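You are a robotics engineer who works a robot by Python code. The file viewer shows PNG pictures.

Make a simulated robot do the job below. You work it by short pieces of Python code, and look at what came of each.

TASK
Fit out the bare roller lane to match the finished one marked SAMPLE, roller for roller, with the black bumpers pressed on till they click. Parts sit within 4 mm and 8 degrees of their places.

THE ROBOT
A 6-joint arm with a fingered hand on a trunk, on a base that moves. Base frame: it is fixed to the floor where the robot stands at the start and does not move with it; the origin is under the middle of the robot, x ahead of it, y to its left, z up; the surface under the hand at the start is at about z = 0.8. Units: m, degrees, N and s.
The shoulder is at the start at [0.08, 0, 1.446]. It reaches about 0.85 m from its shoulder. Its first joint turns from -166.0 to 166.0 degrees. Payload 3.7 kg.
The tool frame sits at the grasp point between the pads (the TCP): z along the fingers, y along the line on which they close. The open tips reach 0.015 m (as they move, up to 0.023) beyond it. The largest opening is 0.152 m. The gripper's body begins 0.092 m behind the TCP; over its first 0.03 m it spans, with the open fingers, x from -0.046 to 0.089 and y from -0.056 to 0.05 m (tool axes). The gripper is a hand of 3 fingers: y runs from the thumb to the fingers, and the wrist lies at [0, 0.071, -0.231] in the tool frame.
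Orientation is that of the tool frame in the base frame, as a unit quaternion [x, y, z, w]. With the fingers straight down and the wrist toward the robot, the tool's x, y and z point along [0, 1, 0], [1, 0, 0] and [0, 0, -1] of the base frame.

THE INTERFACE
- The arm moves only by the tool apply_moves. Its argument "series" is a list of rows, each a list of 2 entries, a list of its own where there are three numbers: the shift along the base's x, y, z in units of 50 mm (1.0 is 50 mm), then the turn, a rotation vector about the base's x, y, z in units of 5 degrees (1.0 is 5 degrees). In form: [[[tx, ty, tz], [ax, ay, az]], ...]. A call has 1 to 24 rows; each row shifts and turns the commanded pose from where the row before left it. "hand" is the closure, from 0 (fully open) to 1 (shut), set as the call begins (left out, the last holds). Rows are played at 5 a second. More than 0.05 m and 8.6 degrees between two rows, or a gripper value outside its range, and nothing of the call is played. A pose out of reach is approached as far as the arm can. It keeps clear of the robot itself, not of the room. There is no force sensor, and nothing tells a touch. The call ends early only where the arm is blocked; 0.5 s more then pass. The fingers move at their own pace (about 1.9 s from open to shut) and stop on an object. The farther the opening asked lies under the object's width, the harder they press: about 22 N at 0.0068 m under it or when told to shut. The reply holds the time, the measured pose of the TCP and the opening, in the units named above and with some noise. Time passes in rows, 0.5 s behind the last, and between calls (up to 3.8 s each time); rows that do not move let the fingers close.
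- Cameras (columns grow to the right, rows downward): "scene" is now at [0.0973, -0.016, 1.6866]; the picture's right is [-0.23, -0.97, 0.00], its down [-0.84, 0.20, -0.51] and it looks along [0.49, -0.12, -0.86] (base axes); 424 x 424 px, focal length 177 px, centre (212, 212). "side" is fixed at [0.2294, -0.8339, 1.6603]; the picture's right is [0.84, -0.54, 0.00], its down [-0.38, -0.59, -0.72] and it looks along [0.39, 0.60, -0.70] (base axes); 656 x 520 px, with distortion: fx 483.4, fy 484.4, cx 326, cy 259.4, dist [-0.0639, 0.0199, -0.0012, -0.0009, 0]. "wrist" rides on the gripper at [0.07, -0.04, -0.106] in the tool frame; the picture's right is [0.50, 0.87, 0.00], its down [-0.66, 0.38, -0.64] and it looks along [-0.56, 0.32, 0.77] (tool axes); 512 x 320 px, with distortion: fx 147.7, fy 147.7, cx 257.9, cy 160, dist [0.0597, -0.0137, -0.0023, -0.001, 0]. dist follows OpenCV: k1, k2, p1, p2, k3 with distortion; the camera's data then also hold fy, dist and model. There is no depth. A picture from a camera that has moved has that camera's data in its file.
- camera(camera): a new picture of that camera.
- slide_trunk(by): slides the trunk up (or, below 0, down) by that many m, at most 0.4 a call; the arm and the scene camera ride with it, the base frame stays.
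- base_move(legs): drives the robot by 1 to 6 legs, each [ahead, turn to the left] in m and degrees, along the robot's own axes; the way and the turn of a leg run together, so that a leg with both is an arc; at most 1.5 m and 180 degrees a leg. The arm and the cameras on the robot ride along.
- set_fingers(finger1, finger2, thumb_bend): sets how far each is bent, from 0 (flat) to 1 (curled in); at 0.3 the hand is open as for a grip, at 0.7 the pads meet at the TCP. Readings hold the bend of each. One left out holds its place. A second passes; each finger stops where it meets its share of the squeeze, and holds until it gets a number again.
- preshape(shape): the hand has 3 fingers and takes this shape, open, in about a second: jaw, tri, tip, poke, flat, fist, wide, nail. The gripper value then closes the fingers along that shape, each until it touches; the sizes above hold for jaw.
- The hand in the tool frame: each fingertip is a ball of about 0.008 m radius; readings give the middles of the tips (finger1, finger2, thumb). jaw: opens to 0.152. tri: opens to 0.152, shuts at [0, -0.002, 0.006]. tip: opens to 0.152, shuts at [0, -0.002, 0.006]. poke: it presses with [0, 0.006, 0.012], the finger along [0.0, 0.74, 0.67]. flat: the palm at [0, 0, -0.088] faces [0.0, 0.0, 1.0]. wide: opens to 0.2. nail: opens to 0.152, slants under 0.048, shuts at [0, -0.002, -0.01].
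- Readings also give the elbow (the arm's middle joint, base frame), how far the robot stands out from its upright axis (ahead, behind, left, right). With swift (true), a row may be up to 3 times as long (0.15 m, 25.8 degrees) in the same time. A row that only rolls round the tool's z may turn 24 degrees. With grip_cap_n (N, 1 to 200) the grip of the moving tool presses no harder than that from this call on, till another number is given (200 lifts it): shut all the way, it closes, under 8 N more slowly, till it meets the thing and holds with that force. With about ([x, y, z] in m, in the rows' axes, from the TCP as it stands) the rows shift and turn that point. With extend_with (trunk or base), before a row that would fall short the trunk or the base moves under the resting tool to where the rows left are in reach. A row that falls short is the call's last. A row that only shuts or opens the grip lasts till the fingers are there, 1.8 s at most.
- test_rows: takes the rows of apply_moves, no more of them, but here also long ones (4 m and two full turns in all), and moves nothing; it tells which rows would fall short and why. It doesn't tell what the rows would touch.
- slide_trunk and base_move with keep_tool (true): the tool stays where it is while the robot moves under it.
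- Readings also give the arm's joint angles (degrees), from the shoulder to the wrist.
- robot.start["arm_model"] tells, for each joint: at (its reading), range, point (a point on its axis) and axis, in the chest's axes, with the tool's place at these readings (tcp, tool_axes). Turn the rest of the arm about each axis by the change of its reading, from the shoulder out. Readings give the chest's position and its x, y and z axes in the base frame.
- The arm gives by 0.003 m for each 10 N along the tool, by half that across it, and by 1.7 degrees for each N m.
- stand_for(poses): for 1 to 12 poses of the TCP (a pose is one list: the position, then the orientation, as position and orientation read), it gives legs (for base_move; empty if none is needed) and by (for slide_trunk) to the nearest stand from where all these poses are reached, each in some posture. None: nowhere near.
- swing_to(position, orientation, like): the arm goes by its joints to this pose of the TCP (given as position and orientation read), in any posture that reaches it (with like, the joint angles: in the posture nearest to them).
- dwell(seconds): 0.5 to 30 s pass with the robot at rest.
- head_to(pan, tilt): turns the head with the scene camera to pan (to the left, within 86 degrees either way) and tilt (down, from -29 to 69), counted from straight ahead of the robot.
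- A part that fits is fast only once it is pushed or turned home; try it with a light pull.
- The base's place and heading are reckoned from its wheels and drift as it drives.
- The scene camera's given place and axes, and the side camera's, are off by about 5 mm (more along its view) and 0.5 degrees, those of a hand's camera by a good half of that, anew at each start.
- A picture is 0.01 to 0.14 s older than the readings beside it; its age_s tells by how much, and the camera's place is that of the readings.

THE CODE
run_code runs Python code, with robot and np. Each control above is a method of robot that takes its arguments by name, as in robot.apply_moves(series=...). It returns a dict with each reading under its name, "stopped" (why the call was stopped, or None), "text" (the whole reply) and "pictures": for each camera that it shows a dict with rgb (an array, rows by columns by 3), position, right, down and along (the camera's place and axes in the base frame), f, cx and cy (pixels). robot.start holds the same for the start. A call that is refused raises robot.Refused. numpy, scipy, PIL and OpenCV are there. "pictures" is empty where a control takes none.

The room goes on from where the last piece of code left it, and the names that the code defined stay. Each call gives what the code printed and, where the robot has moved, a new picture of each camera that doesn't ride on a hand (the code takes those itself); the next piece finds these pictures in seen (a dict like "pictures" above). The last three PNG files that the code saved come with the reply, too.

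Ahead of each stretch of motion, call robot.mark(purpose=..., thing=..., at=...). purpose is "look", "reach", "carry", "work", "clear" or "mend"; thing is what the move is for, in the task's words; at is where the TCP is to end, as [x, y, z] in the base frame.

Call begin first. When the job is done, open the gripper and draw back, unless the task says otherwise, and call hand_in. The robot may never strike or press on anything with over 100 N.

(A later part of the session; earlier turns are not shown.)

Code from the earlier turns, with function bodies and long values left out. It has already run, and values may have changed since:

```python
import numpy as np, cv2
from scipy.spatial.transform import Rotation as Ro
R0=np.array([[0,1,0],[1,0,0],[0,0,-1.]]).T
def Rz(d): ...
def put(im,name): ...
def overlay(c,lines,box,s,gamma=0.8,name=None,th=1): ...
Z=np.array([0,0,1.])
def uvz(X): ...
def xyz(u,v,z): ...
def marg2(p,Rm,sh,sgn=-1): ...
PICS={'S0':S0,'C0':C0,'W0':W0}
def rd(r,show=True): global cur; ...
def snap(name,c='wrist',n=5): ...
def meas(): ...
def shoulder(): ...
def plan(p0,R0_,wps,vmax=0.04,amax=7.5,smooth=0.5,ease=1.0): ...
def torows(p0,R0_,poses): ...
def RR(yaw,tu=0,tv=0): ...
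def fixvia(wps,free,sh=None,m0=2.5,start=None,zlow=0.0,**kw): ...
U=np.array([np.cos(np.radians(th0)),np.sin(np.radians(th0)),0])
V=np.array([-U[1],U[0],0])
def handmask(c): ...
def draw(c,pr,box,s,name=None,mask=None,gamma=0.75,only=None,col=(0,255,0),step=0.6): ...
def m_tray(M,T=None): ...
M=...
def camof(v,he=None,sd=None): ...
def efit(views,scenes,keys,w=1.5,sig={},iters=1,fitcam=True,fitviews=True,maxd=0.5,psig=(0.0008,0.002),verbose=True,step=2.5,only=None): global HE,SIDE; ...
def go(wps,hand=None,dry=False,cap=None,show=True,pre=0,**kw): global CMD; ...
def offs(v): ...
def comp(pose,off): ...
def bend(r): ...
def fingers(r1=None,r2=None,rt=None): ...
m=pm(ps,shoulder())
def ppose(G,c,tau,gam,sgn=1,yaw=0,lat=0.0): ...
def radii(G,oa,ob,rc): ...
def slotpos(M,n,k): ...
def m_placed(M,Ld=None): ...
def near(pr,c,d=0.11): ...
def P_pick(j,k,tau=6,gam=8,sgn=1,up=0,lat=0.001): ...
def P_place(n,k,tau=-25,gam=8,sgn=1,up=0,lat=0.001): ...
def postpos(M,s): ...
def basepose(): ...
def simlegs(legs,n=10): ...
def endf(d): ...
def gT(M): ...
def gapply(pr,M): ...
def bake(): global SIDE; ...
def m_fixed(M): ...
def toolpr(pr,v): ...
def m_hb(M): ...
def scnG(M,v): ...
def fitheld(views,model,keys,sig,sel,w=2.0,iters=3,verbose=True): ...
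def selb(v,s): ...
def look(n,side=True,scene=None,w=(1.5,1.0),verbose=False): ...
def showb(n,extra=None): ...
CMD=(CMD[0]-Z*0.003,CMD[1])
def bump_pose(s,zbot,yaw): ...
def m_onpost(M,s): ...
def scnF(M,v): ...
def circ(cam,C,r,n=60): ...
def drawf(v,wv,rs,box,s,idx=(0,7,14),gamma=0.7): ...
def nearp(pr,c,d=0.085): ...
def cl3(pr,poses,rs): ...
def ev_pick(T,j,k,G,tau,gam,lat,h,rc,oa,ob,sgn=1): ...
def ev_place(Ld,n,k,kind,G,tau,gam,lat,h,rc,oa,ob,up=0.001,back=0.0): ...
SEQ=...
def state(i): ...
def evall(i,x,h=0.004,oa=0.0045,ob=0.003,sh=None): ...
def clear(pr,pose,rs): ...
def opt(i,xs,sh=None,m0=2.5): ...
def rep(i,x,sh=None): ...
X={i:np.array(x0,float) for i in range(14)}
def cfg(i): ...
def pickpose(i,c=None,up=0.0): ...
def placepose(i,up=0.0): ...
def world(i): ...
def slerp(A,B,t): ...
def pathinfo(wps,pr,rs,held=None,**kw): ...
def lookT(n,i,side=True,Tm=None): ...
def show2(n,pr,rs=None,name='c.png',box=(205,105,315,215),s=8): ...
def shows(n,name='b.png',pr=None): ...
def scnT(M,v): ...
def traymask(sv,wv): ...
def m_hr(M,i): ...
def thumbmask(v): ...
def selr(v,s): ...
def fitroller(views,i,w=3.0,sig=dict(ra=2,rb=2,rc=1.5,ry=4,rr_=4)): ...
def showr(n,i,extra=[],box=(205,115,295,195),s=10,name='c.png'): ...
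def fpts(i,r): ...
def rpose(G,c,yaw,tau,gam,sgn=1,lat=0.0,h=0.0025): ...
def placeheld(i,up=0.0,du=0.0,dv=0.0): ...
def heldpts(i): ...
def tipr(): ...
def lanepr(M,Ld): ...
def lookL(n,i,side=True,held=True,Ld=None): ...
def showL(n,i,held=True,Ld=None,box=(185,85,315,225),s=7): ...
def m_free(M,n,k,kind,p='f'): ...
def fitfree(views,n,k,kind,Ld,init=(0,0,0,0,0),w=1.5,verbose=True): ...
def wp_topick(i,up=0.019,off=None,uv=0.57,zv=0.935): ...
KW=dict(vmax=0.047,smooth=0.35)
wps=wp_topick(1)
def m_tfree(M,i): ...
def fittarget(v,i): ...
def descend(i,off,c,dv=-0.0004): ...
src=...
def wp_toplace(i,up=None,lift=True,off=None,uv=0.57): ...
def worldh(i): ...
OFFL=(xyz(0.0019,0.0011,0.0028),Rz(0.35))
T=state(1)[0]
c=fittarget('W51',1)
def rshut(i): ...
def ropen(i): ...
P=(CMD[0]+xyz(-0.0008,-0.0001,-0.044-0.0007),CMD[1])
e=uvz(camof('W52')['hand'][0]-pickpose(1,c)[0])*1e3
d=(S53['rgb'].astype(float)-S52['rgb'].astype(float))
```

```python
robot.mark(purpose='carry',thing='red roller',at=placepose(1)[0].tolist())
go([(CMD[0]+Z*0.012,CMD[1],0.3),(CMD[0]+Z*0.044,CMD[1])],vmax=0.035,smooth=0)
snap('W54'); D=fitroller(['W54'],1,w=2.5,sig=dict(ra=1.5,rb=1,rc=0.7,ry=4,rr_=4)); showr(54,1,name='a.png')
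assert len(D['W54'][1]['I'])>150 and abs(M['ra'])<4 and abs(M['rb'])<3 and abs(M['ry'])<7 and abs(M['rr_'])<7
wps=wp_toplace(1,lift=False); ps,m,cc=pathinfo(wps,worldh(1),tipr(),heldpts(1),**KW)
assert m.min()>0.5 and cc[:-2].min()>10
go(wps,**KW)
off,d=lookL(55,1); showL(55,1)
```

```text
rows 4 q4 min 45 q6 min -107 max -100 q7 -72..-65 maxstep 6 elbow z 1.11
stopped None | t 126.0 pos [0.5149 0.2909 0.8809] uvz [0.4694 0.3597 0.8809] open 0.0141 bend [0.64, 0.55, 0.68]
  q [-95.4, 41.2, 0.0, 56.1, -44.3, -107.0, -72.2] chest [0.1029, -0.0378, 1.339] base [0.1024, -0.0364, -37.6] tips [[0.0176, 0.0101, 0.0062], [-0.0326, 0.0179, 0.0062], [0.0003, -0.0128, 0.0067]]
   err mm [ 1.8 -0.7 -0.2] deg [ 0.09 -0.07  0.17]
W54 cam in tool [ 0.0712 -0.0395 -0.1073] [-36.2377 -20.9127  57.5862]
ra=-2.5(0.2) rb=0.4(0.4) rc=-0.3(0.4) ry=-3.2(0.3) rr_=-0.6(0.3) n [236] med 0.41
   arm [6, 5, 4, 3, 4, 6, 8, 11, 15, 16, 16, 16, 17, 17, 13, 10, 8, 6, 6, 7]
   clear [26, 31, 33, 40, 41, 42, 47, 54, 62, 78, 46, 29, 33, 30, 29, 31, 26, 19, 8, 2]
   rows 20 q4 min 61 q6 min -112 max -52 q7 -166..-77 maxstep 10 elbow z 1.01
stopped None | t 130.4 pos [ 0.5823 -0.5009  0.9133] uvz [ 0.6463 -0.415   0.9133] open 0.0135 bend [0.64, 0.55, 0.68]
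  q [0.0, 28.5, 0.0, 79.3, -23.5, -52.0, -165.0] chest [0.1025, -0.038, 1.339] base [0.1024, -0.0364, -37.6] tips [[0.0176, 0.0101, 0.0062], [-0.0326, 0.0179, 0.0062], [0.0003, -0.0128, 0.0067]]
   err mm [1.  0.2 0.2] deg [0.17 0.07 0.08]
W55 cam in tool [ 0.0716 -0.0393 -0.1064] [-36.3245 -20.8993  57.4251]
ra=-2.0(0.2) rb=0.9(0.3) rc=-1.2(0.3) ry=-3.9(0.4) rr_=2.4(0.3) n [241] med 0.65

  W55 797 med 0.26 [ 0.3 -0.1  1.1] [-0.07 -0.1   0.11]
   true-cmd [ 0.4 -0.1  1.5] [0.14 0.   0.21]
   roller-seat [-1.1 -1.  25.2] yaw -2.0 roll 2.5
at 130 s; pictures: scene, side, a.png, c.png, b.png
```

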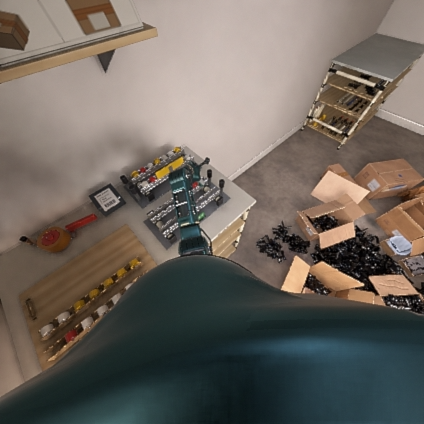

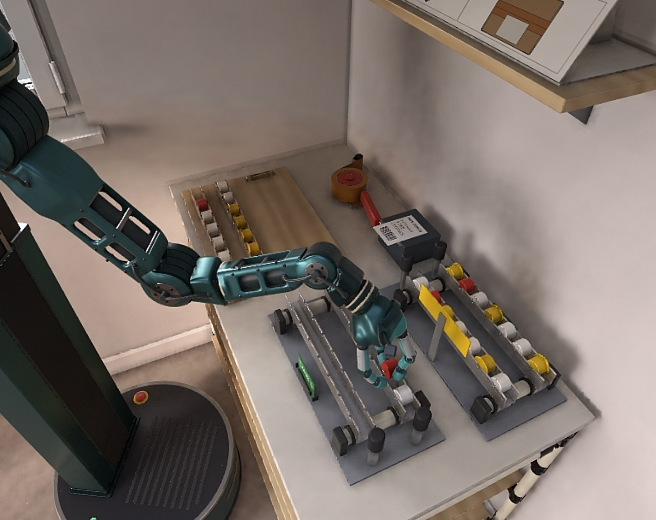

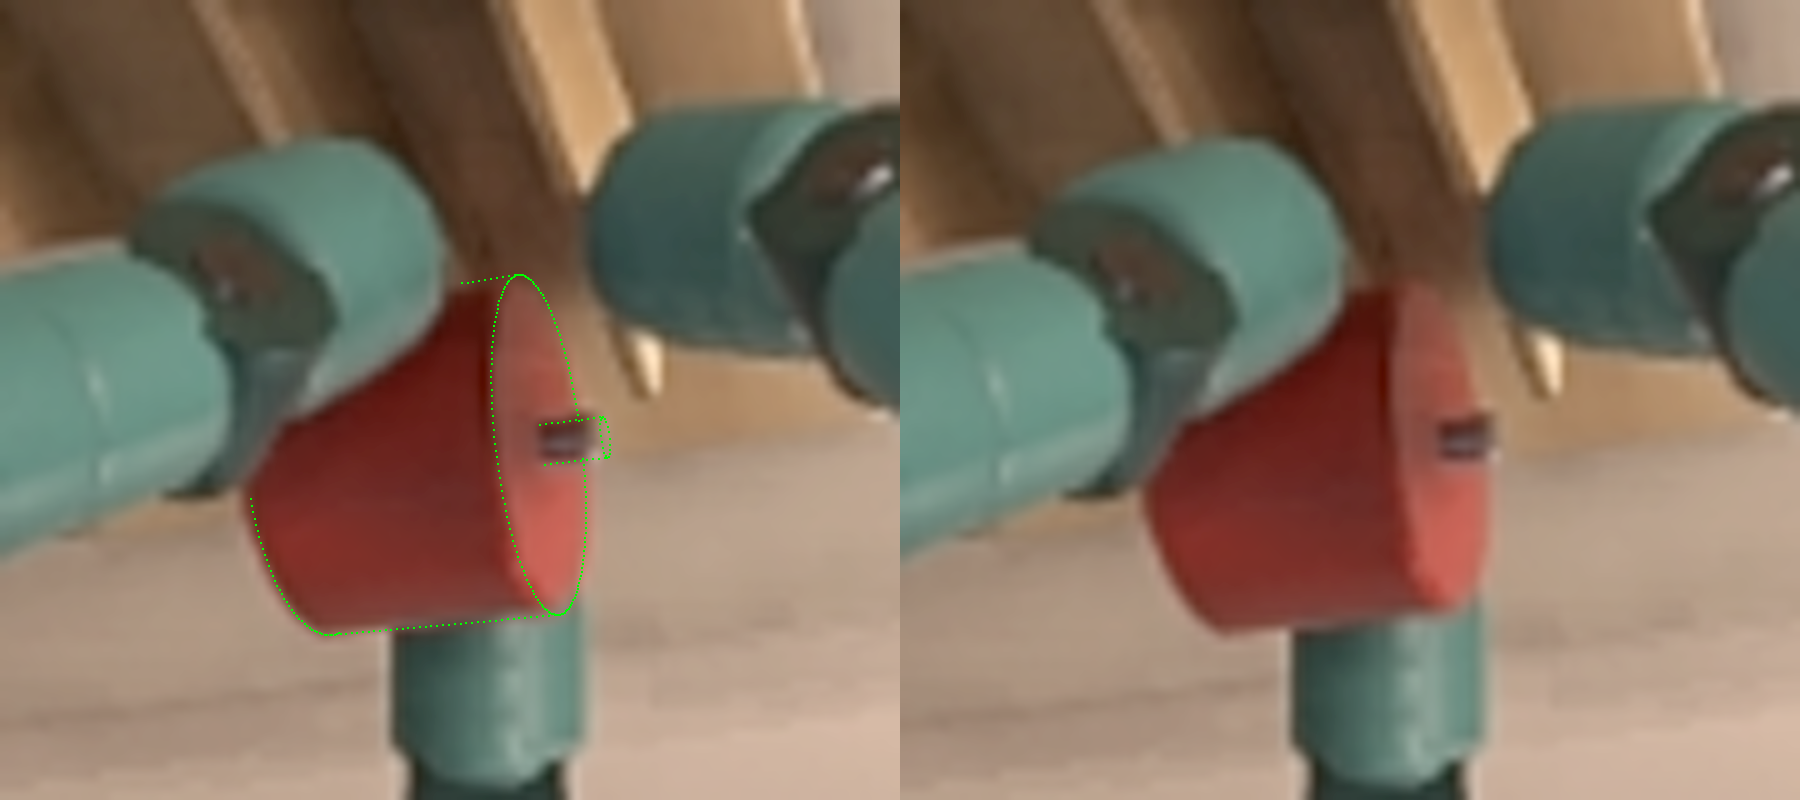

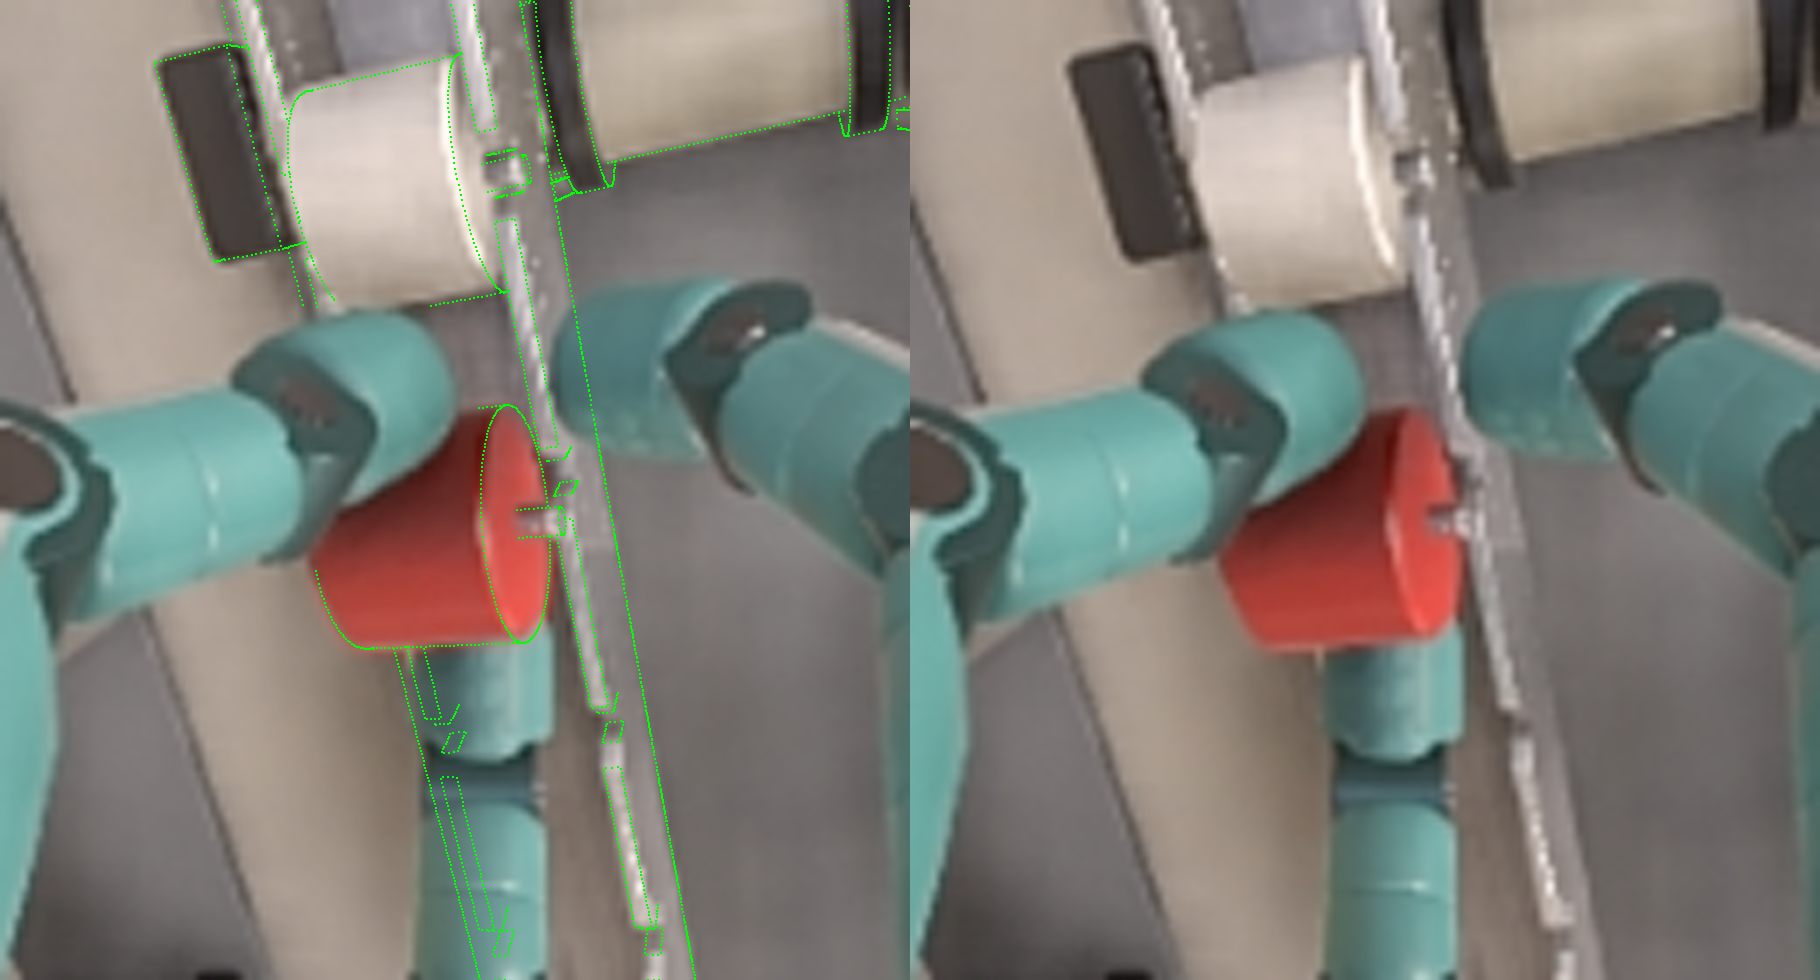

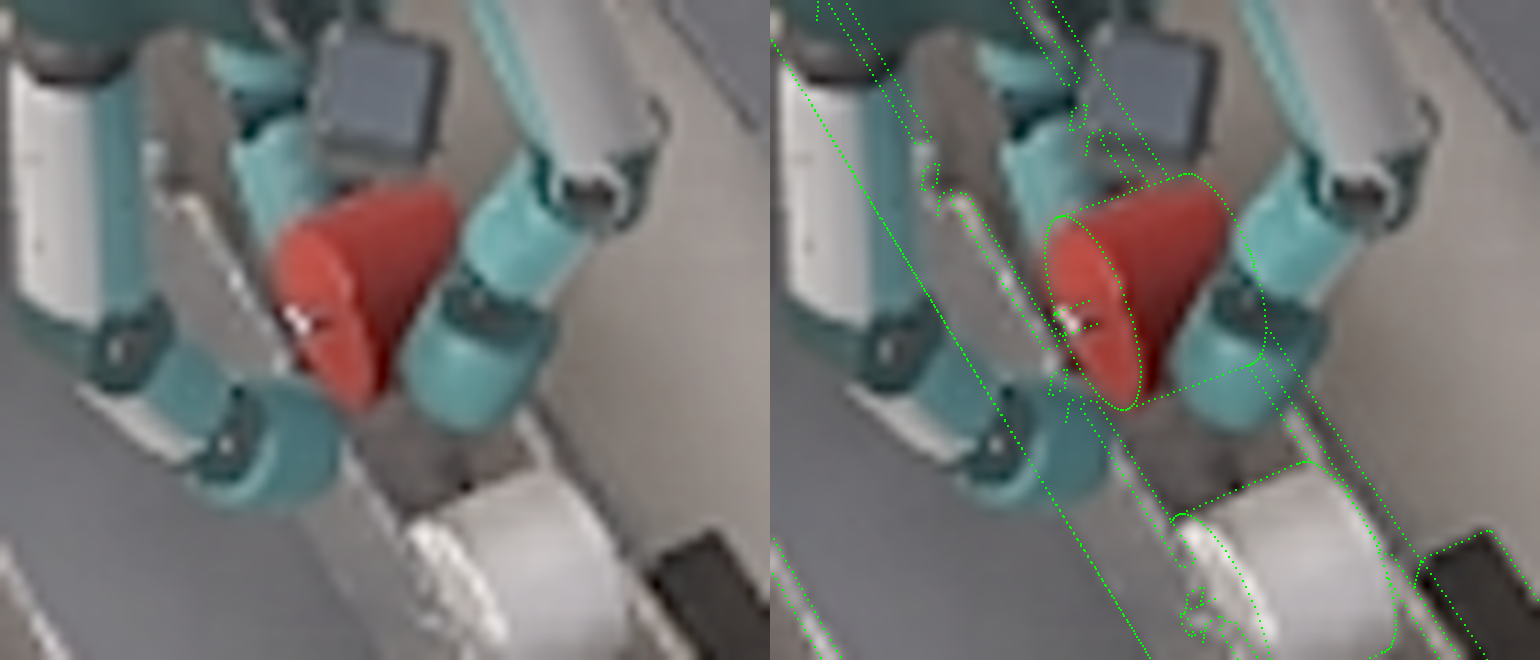

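```python
M.update(ra=-2.2,rb=0.7,rc=-0.8,ry=-3.7,rr_=2.2)
def lower(i,off,up=0.0018,du=-0.0005,dv=0.0):
    Q=comp(placeheld(i,up,du=du,dv=dv),off); top=(0.0285 if SEQ[i][2][0]=='Y' else 0.0245)-up
    Qt=placeheld(i,up); pr=nearp(worldh(i),Qt[0]); print('   move',(uvz(Q[0]-CMD[0])*1e3).round(1),'arm %.1f'%marg2(*Q,shoulder()),[(round(a[0],1),a[1]) for a in clear(pr,Qt,tipr())],[(round(a[0],1),a[1]) for a in clear(pr,Qt,[tipr()[0],0.041,0.0215])])
    h=min(top,CMD[0][2]-Q[0][2]); a=(Q[0]+Z*h,Q[1])
    ps=[a]+plan(a[0],a[1],[Q],vmax=0.009,ease=1.0)
    return run(ps)
def run(poses):
    global CMD
    r=robot.apply_moves(series=torows(CMD[0],CMD[1],poses)); rd(r)
    if r['stopped']: CMD=meas(); raise RuntimeError('stopped '+r['text'])
    CMD=poses[-1]; p,R_=meas(); print('   err mm',(uvz(p-CMD[0])*1000).round(1)); return r
lower(1,off)
o2=lookL(56,1,held=False); PICS['W56']['mask']=thumbmask('W56'); f=fitfree(['W56'],'B',1,'R',state(1)[1],init=(0,0,1.5,0,0))
def showF(n,i):
    v='W%d'%n; pr=lanepr(M,state(i)[1])+m_free(M,*SEQ[i][1],SEQ[i][2]); box=(200,95,300,205)
    put(np.hstack([draw(camof(v),pr,box,8,None,thumbmask(v)),overlay(PICS[v],[],box,8,0.8)]),'c.png'); shows(n,pr=pr)
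showF(56,1)
```

```text
move [  0.5   0.8 -24.3] arm 7.8 [(3.8, 'Bwall'), (4.4, 'Bwall'), (5.5, 'rB0')] [(3.8, 'Bwall'), (3.8, 'Bslot'), (2.4, 'rB0')]
stopped None | t 131.7 pos [ 0.5838 -0.5011  0.8892] uvz [ 0.6479 -0.415   0.8892] open 0.0135 bend [0.64, 0.55, 0.68]
  q [0.9, 26.2, 0.0, 77.1, -22.1, -44.8, -164.2] chest [0.1025, -0.0382, 1.339] base [0.1024, -0.0364, -37.6] tips [[0.0176, 0.0101, 0.0062], [-0.0324, 0.0193, 0.008], [0.0002, -0.0112, 0.0074]]
   err mm [ 2.  -0.6  0.4]
W56 cam in tool [ 0.0708 -0.0403 -0.1056] [-36.3272 -20.8974  57.525 ]

  W56 892 med 0.26 [-0.4  0.8  1.3] [-0.04 -0.07  0.18]
   true-cmd [ 1.4 -0.2  1.6] [ 0.04 -0.15  0.35]
fdu=1.4(0.5) fdv=0.7(0.5) fdz=0.5(1.0) fyw=0.9(1.0) frl=-0.7(1.2)
  W56 145 med 0.23 [-0.4  0.8  1.3] [-0.04 -0.07  0.18]
at 132 s; pictures: scene, side, c.png, b.png
```

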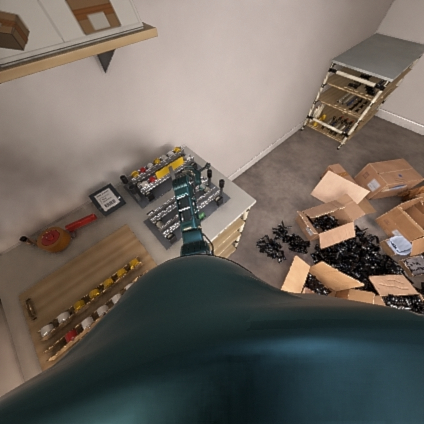

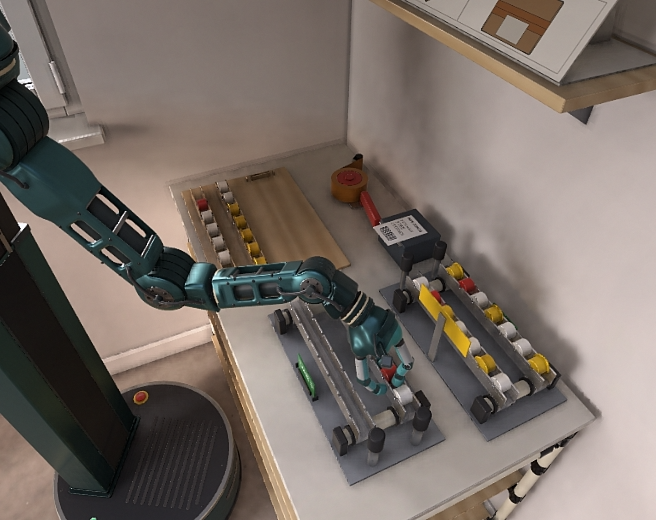

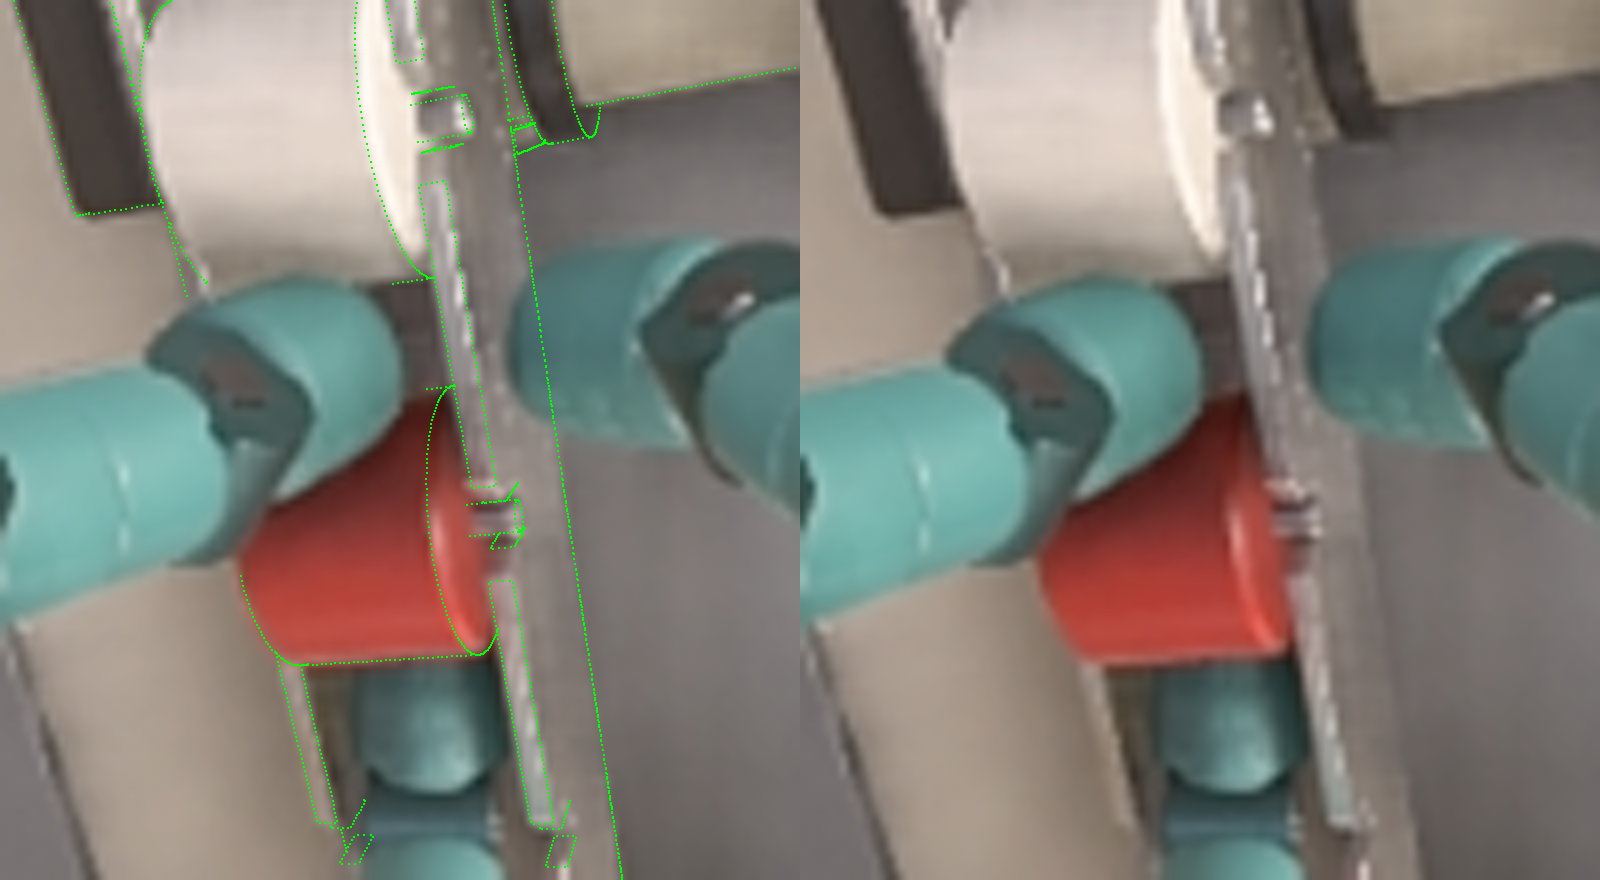

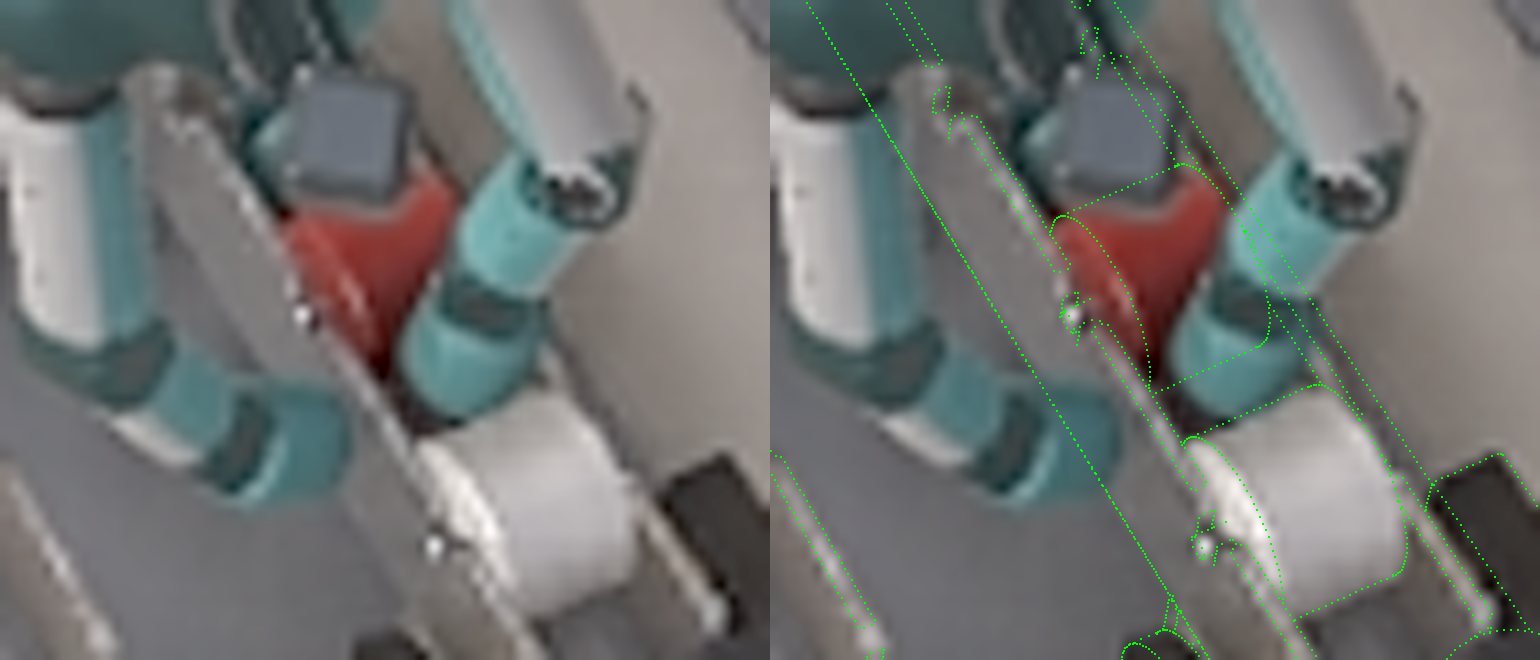

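```python
robot.mark(purpose='clear',thing='red roller',at=(CMD[0]+Z*0.036).tolist())
fingers(*ropen(2))
o2=lookL(57,1,held=False); PICS['W57']['mask']=thumbmask('W57'); f=fitfree(['W57'],'B',1,'R',state(1)[1],init=(0.7,0,0,0,0)); showF(57,1)
src='''
def dec(R_):
    z=-R_[:,2]; x=np.cross(Z,z); n=np.linalg.norm(x); rv=x/max(n,1e-9)*np.arcsin(min(n,1))
    R2=Ro.from_rotvec(-rv).as_matrix()@R_@R0.T
    return np.degrees(np.arctan2(R2[1,0],R2[0,0])),np.degrees(rv@U),np.degrees(rv@V)
def wp_turn(A,B,dirn,ubulge,zmid,n=5):
    "via poses between A and B, the yaw going round in direction dirn"
    a=np.array(dec(A[1])); b=np.array(dec(B[1])); dy=(b[0]-a[0])%360
    b[0]=a[0]+(dy if dirn>0 else dy-360); pa=uvz(A[0]); pb=uvz(B[0]); w=[]
    for t in np.arange(1,n)/n:
        p=pa+(pb-pa)*t; s=np.sin(np.pi*t); p[0]+=ubulge*s; p[2]=max(p[2],zmid(p[1])); w.append((xyz(*p),RR(*(a+(b-a)*t))))
    return w
'''
open('lib12.py','a').write(src); exec(src)
print(dec(CMD[1]),dec(pickpose(2)[1]))
for i in (2,5): rep(i,X[i])
A=(CMD[0]+Z*0.036,CMD[1]); Hv=comp(pickpose(2,up=0.021),(xyz(0.0005,-0.001,0.0025),np.eye(3))); B=(Hv[0]+Z*0.016,Hv[1])
wv=wp_turn(A,B,-1,0.02,lambda v:0.945 if v<-0.05 else 0.9)
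wps=fixvia(wv+[B,Hv+(0.3,)],[0,1,2,3],start=A,zlow=0.01,vmax=0.047,amax=8.5,smooth=0.35)
print([ (uvz(w[0]).round(3).tolist(),np.round(dec(w[1])).tolist()) for w in wps])
```

```text
stopped None | t 133.0 pos [ 0.5856 -0.4999  0.8899] uvz [ 0.6495 -0.4135  0.8899] open 0.0209 bend [0.64, 0.52, 0.63]
  q [0.8, 26.2, 0.0, 77.3, -22.1, -44.9, -164.2] chest [0.1025, -0.0376, 1.339] base [0.1024, -0.0364, -37.6] tips [[0.0176, 0.0101, 0.0062], [-0.0374, 0.0204, 0.0058], [0.0003, -0.0202, 0.0058]]
W57 cam in tool [ 0.072  -0.0393 -0.1088] [-36.2686 -20.9138  57.3377]

  W57 857 med 0.25 [-0.6  0.1  0.2] [-0.03 -0.11  0.14]
   true-cmd [1.8 1.  2.6] [ 0.   -0.21  0.41]
fdu=2.0(0.5) fdv=1.0(0.4) fdz=-2.4(0.9) fyw=-0.0(0.9) frl=0.9(1.3)
  W57 165 med 0.14 [-0.6  0.1  0.2] [-0.03 -0.11  0.14]
(np.float64(129.0520080254178), np.float64(-20.422060623259778), np.float64(-10.207413097066324)) (np.float64(-57.1002860100656), np.float64(-3.1664345914704652), np.float64(3.3299693194064646))
2 ((1, 4), ('B', 2), 'Y+') [ 17.7   3.3   3.2 -20.9   1.5  19.1] pick [6.9, 2.2, 1.9] [6.9, 3.0, 2.8] place [6.9, 3.2, 4.0] [6.9, 2.2, 2.2] [11.4, 3.1, 2.2] arm 4.4 12.9
5 ((1, 3), ('B', 5), 'Y+') [ 17.7   3.3   3.2 -20.9   1.5  19.1] pick [6.9, 2.2, 1.9] [6.9, 3.0, 2.8] place [6.9, 3.2, 4.0] [6.9, 2.2, 2.2] [11.4, 3.1, 2.2] arm 4.6 21.4
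   via shift [-0.   0.   0.1  0.   0.   7.3 -0.4 -1.  -0.5  2.6 10.2  0.8 -1.5  2.  -6.2  6.7  2.  -1.   1.5 -4.3] margins [12. 24. 26. 26. 28. 20. 13.  8.  5.  3.  2.  1.  1.  2.  2.  1.  1.  1.  2.  4.  6.  8. 10.  9.  8.]
[([0.641, -0.277, 0.946], [92.0, -17.0, -7.0]), ([0.706, -0.144, 0.935], [55.0, -15.0, 0.0]), ([0.719, 0.004, 0.89], [16.0, -6.0, -14.0]), ([0.661, 0.153, 0.89], [-20.0, -4.0, -8.0]), ([0.566, 0.27, 0.875], [-57.0, -3.0, 3.0]), ([0.566, 0.27, 0.859], [-57.0, -3.0, 3.0])]
at 133 s; pictures: scene, side, c.png, b.png
```

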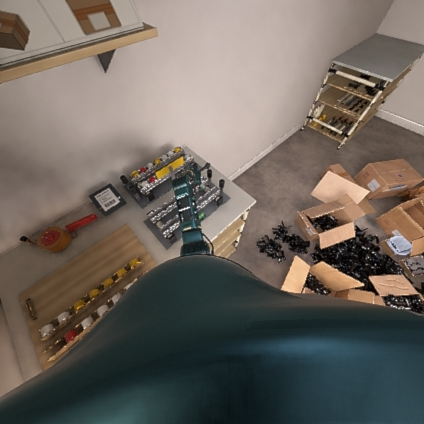

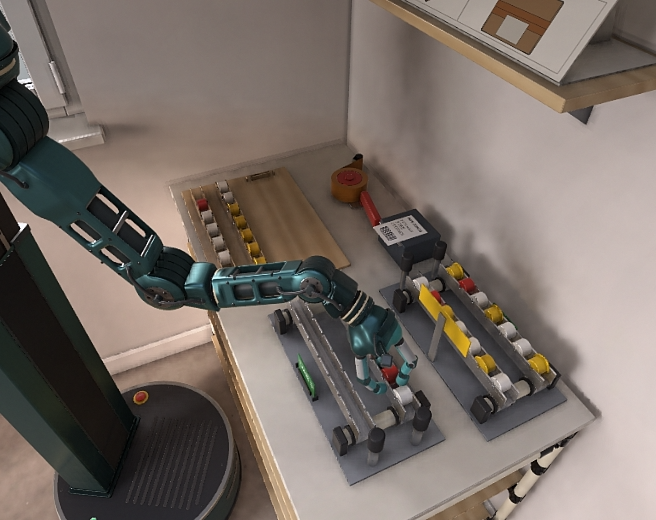

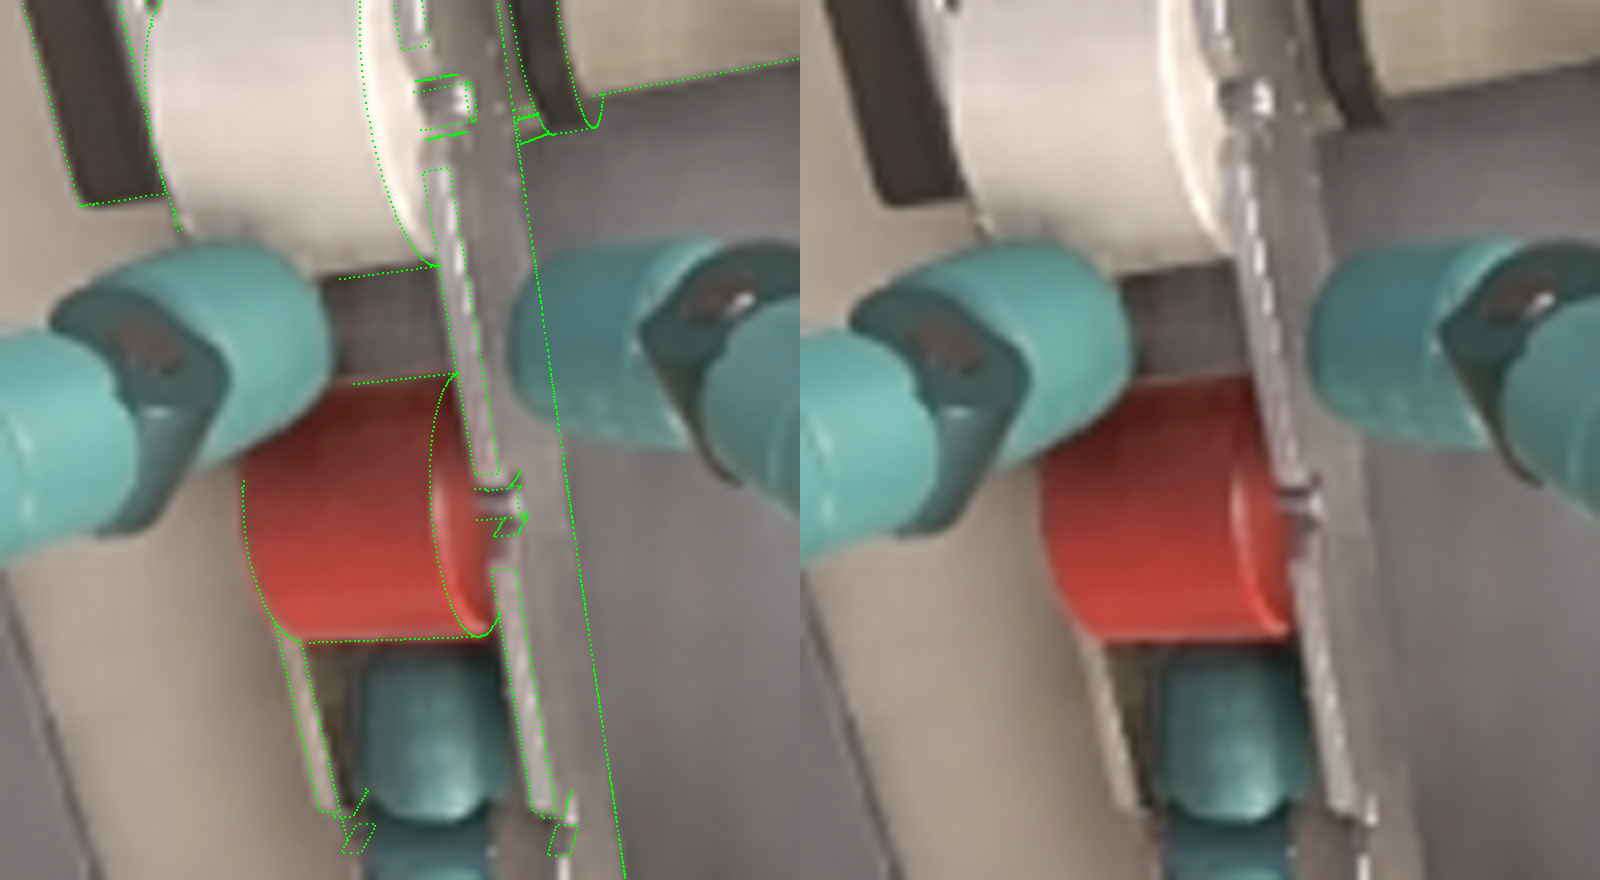

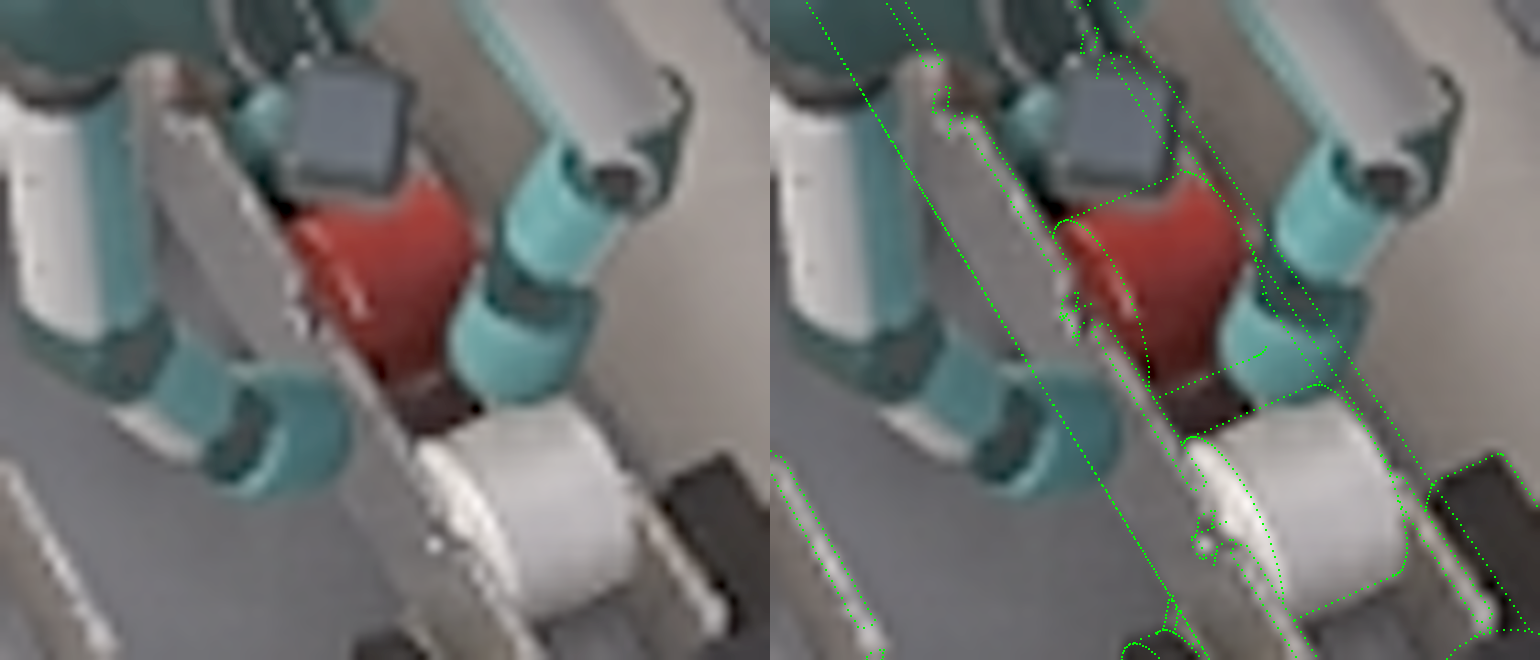

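```python
KF=dict(vmax=0.049,amax=8.5,smooth=0.35,ease=0.6)
def split_go(wps,n_first,**kw):
    "one smooth plan; played as two calls, cut after n_first rows"
    ps=plan(CMD[0],CMD[1],wps,**kw); return ps
save0=CMD; CMD=A
ps,m,cc=pathinfo(wps,world(2),tipr(),**KF); print(len(ps))
cams=np.array([uvz(p+R_@np.array([0.089,-0.056,-0.10])) for p,R_ in ps]); print(cams.round(2).T)
CMD=save0
assert len(ps)<=24 and m.min()>0.3 and cc[:-2].min()>12
go([(CMD[0]+Z*0.014,CMD[1],0.35),A],vmax=0.04,smooth=0)
tx=robot.test_rows(series=torows(CMD[0],CMD[1],ps))['text']; print(tx[:200]); assert tx.startswith('every row')
robot.mark(purpose='reach',thing='yellow roller',at=pickpose(2)[0].tolist())
go(wps,**KF)
off=lookT(58,2); T=state(2)[0]; c=fittarget('W58',2); show2(58,m_tray(M,T),box=(195,95,325,225),s=7)
def showlane(n,Ld,name='b.png'):
    c=camof('S%d'%n); box=(290,285,450,470); put(np.hstack([overlay(c,[],box,5,0.8),draw(c,m_placed(M,Ld),box,5)]),name)
showlane(58,state(2)[1])
```

```text
arm [14, 26, 26, 26, 27, 19, 13, 7, 5, 3, 2, 1, 1, 2, 2, 1, 1, 1, 2, 3, 5, 8, 9, 9, 8]
   clear [21, 26, 32, 39, 44, 41, 40, 36, 37, 40, 43, 61, 79, 70, 66, 65, 65, 65, 65, 58, 40, 24, 15, 13, 7]
25
[[ 0.6   0.58  0.57  0.56  0.55  0.56  0.57  0.58  0.6   0.6   0.6   0.6   0.6   0.61  0.61  0.61  0.61  0.61  0.61  0.61  0.61  0.61  0.6   0.6   0.6 ]
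 [-0.45 -0.42 -0.38 -0.35 -0.31 -0.27 -0.22 -0.18 -0.14 -0.1  -0.06 -0.02  0.02  0.05  0.1   0.14  0.18  0.22  0.26  0.29  0.32  0.34  0.36  0.38  0.38]
 [ 1.05  1.05  1.05  1.05  1.05  1.05  1.04  1.04  1.03  1.02  1.01  0.99  0.98  0.97  0.96  0.96  0.97  0.97  0.98  0.98  0.97  0.97  0.97  0.96  0.95]]
Traceback (most recent call last):
  File "code125", line 9, in <module>
    assert len(ps)<=24 and m.min()>0.3 and cc[:-2].min()>12
           ^^^^^^^^^^^^^^^^^^^^^^^^^^^^^^^^^^^^^^^^^^^^^^^^
AssertionError
at 133 s; pictures: none, as the robot has not moved
```

```python
y,tu_,tv_=dec(CMD[1]); A=(CMD[0]+xyz(0,0.004,0.04),RR(y-13,tu_+1,tv_+1))
w0=[(CMD[0]+Z*0.016,CMD[1],0.35),A]
ps0,m0,cc0=pathinfo(w0,world(2),tipr(),vmax=0.04,amax=8.5,smooth=0)
save0=CMD; CMD=A
ps,m,cc=pathinfo(wps,world(2),tipr(),**KF); CMD=save0
assert len(ps)<=24 and m.min()>0.3 and cc[:-2].min()>12 and cc0.min()>2
go(w0,vmax=0.04,amax=8.5,smooth=0)
tx=robot.test_rows(series=torows(CMD[0],CMD[1],ps))['text']; print(tx[:200]); assert tx.startswith('every row')
robot.mark(purpose='reach',thing='yellow roller',at=pickpose(2)[0].tolist())
go(wps,**KF)
off=lookT(58,2); T=state(2)[0]; c=fittarget('W58',2); show2(58,m_tray(M,T),box=(195,95,325,225),s=7)
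def showlane(n,Ld,name='b.png'):
    c=camof('S%d'%n); box=(290,285,450,470); put(np.hstack([overlay(c,[],box,5,0.8),draw(c,m_placed(M,Ld),box,5)]),name)
showlane(58,state(2)[1])
```

```text
arm [7, 8, 18, 22]
   clear [4, 5, 14, 22]
   arm [28, 27, 27, 22, 15, 9, 5, 4, 2, 2, 1, 2, 2, 1, 1, 1, 2, 3, 5, 8, 9, 9, 8]
   clear [27, 35, 42, 42, 40, 37, 36, 43, 40, 56, 80, 72, 66, 65, 65, 65, 65, 60, 41, 25, 15, 13, 7]
   rows 4 q4 min 79 q6 min -57 max -46 q7 -165..-150 maxstep 9 elbow z 1.05
stopped None | t 134.2 pos [ 0.585  -0.499   0.9302] uvz [ 0.6488 -0.4127  0.9302] open 0.021 bend [0.64, 0.52, 0.63]
  q [-1.4, 29.2, 0.0, 81.4, -31.3, -56.9, -150.1] chest [0.1028, -0.0383, 1.339] base [0.1024, -0.0364, -37.6] tips [[0.0176, 0.0101, 0.0062], [-0.0374, 0.0204, 0.0058], [-0.0002, -0.022, 0.0066]]
   err mm [ 2.9 -2.3  1.4] deg [-0.15  0.04 -0.18]
every row is in reach
fingertips at the last pose, as now bent (base frame): [[0.619, 0.189, 0.853], [0.58, 0.151, 0.857], [0.587, 0.207, 0.854]]
   rows 23 q4 min 26 q6 min -114 max -65 q7 -142..87 maxstep 16 elbow z 1.05
stopped None | t 139.3 pos [0.6    0.189  0.8605] uvz [0.5679 0.2707 0.8605] open 0.0212 bend [0.64, 0.52, 0.63]
  q [-63.0, 48.9, 0.0, 37.3, 39.0, -95.8, 84.5] chest [0.103, -0.0379, 1.339] base [0.1024, -0.0364, -37.6] tips [[0.0176, 0.0101, 0.0062], [-0.0374, 0.0204, 0.0058], [-0.0002, -0.022, 0.0066]]
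   err mm [2.3 0.4 1.6] deg [-0.14  0.33  0.01]
W58 cam in tool [ 0.0686 -0.0411 -0.1061] [-36.4061 -20.8911  57.4438]

  W58 780 med 0.40 [-0.7  1.3 -0.9] [-0.2   0.25 -0.29]
   true-cmd [0.7 1.5 0.8] [-0.42  0.55 -0.25]
   true-wanted [ 0.2  2.5 19.3] [-0.42  0.55 -0.25]
fdu=1.3(0.2) fdv=0.7(0.3) fyw=-0.4(1.2)
  W58 148 med 0.19 [-0.7  1.3 -0.9] [-0.2   0.25 -0.29]
at 139 s; pictures: scene, side, c.png, b.png
```

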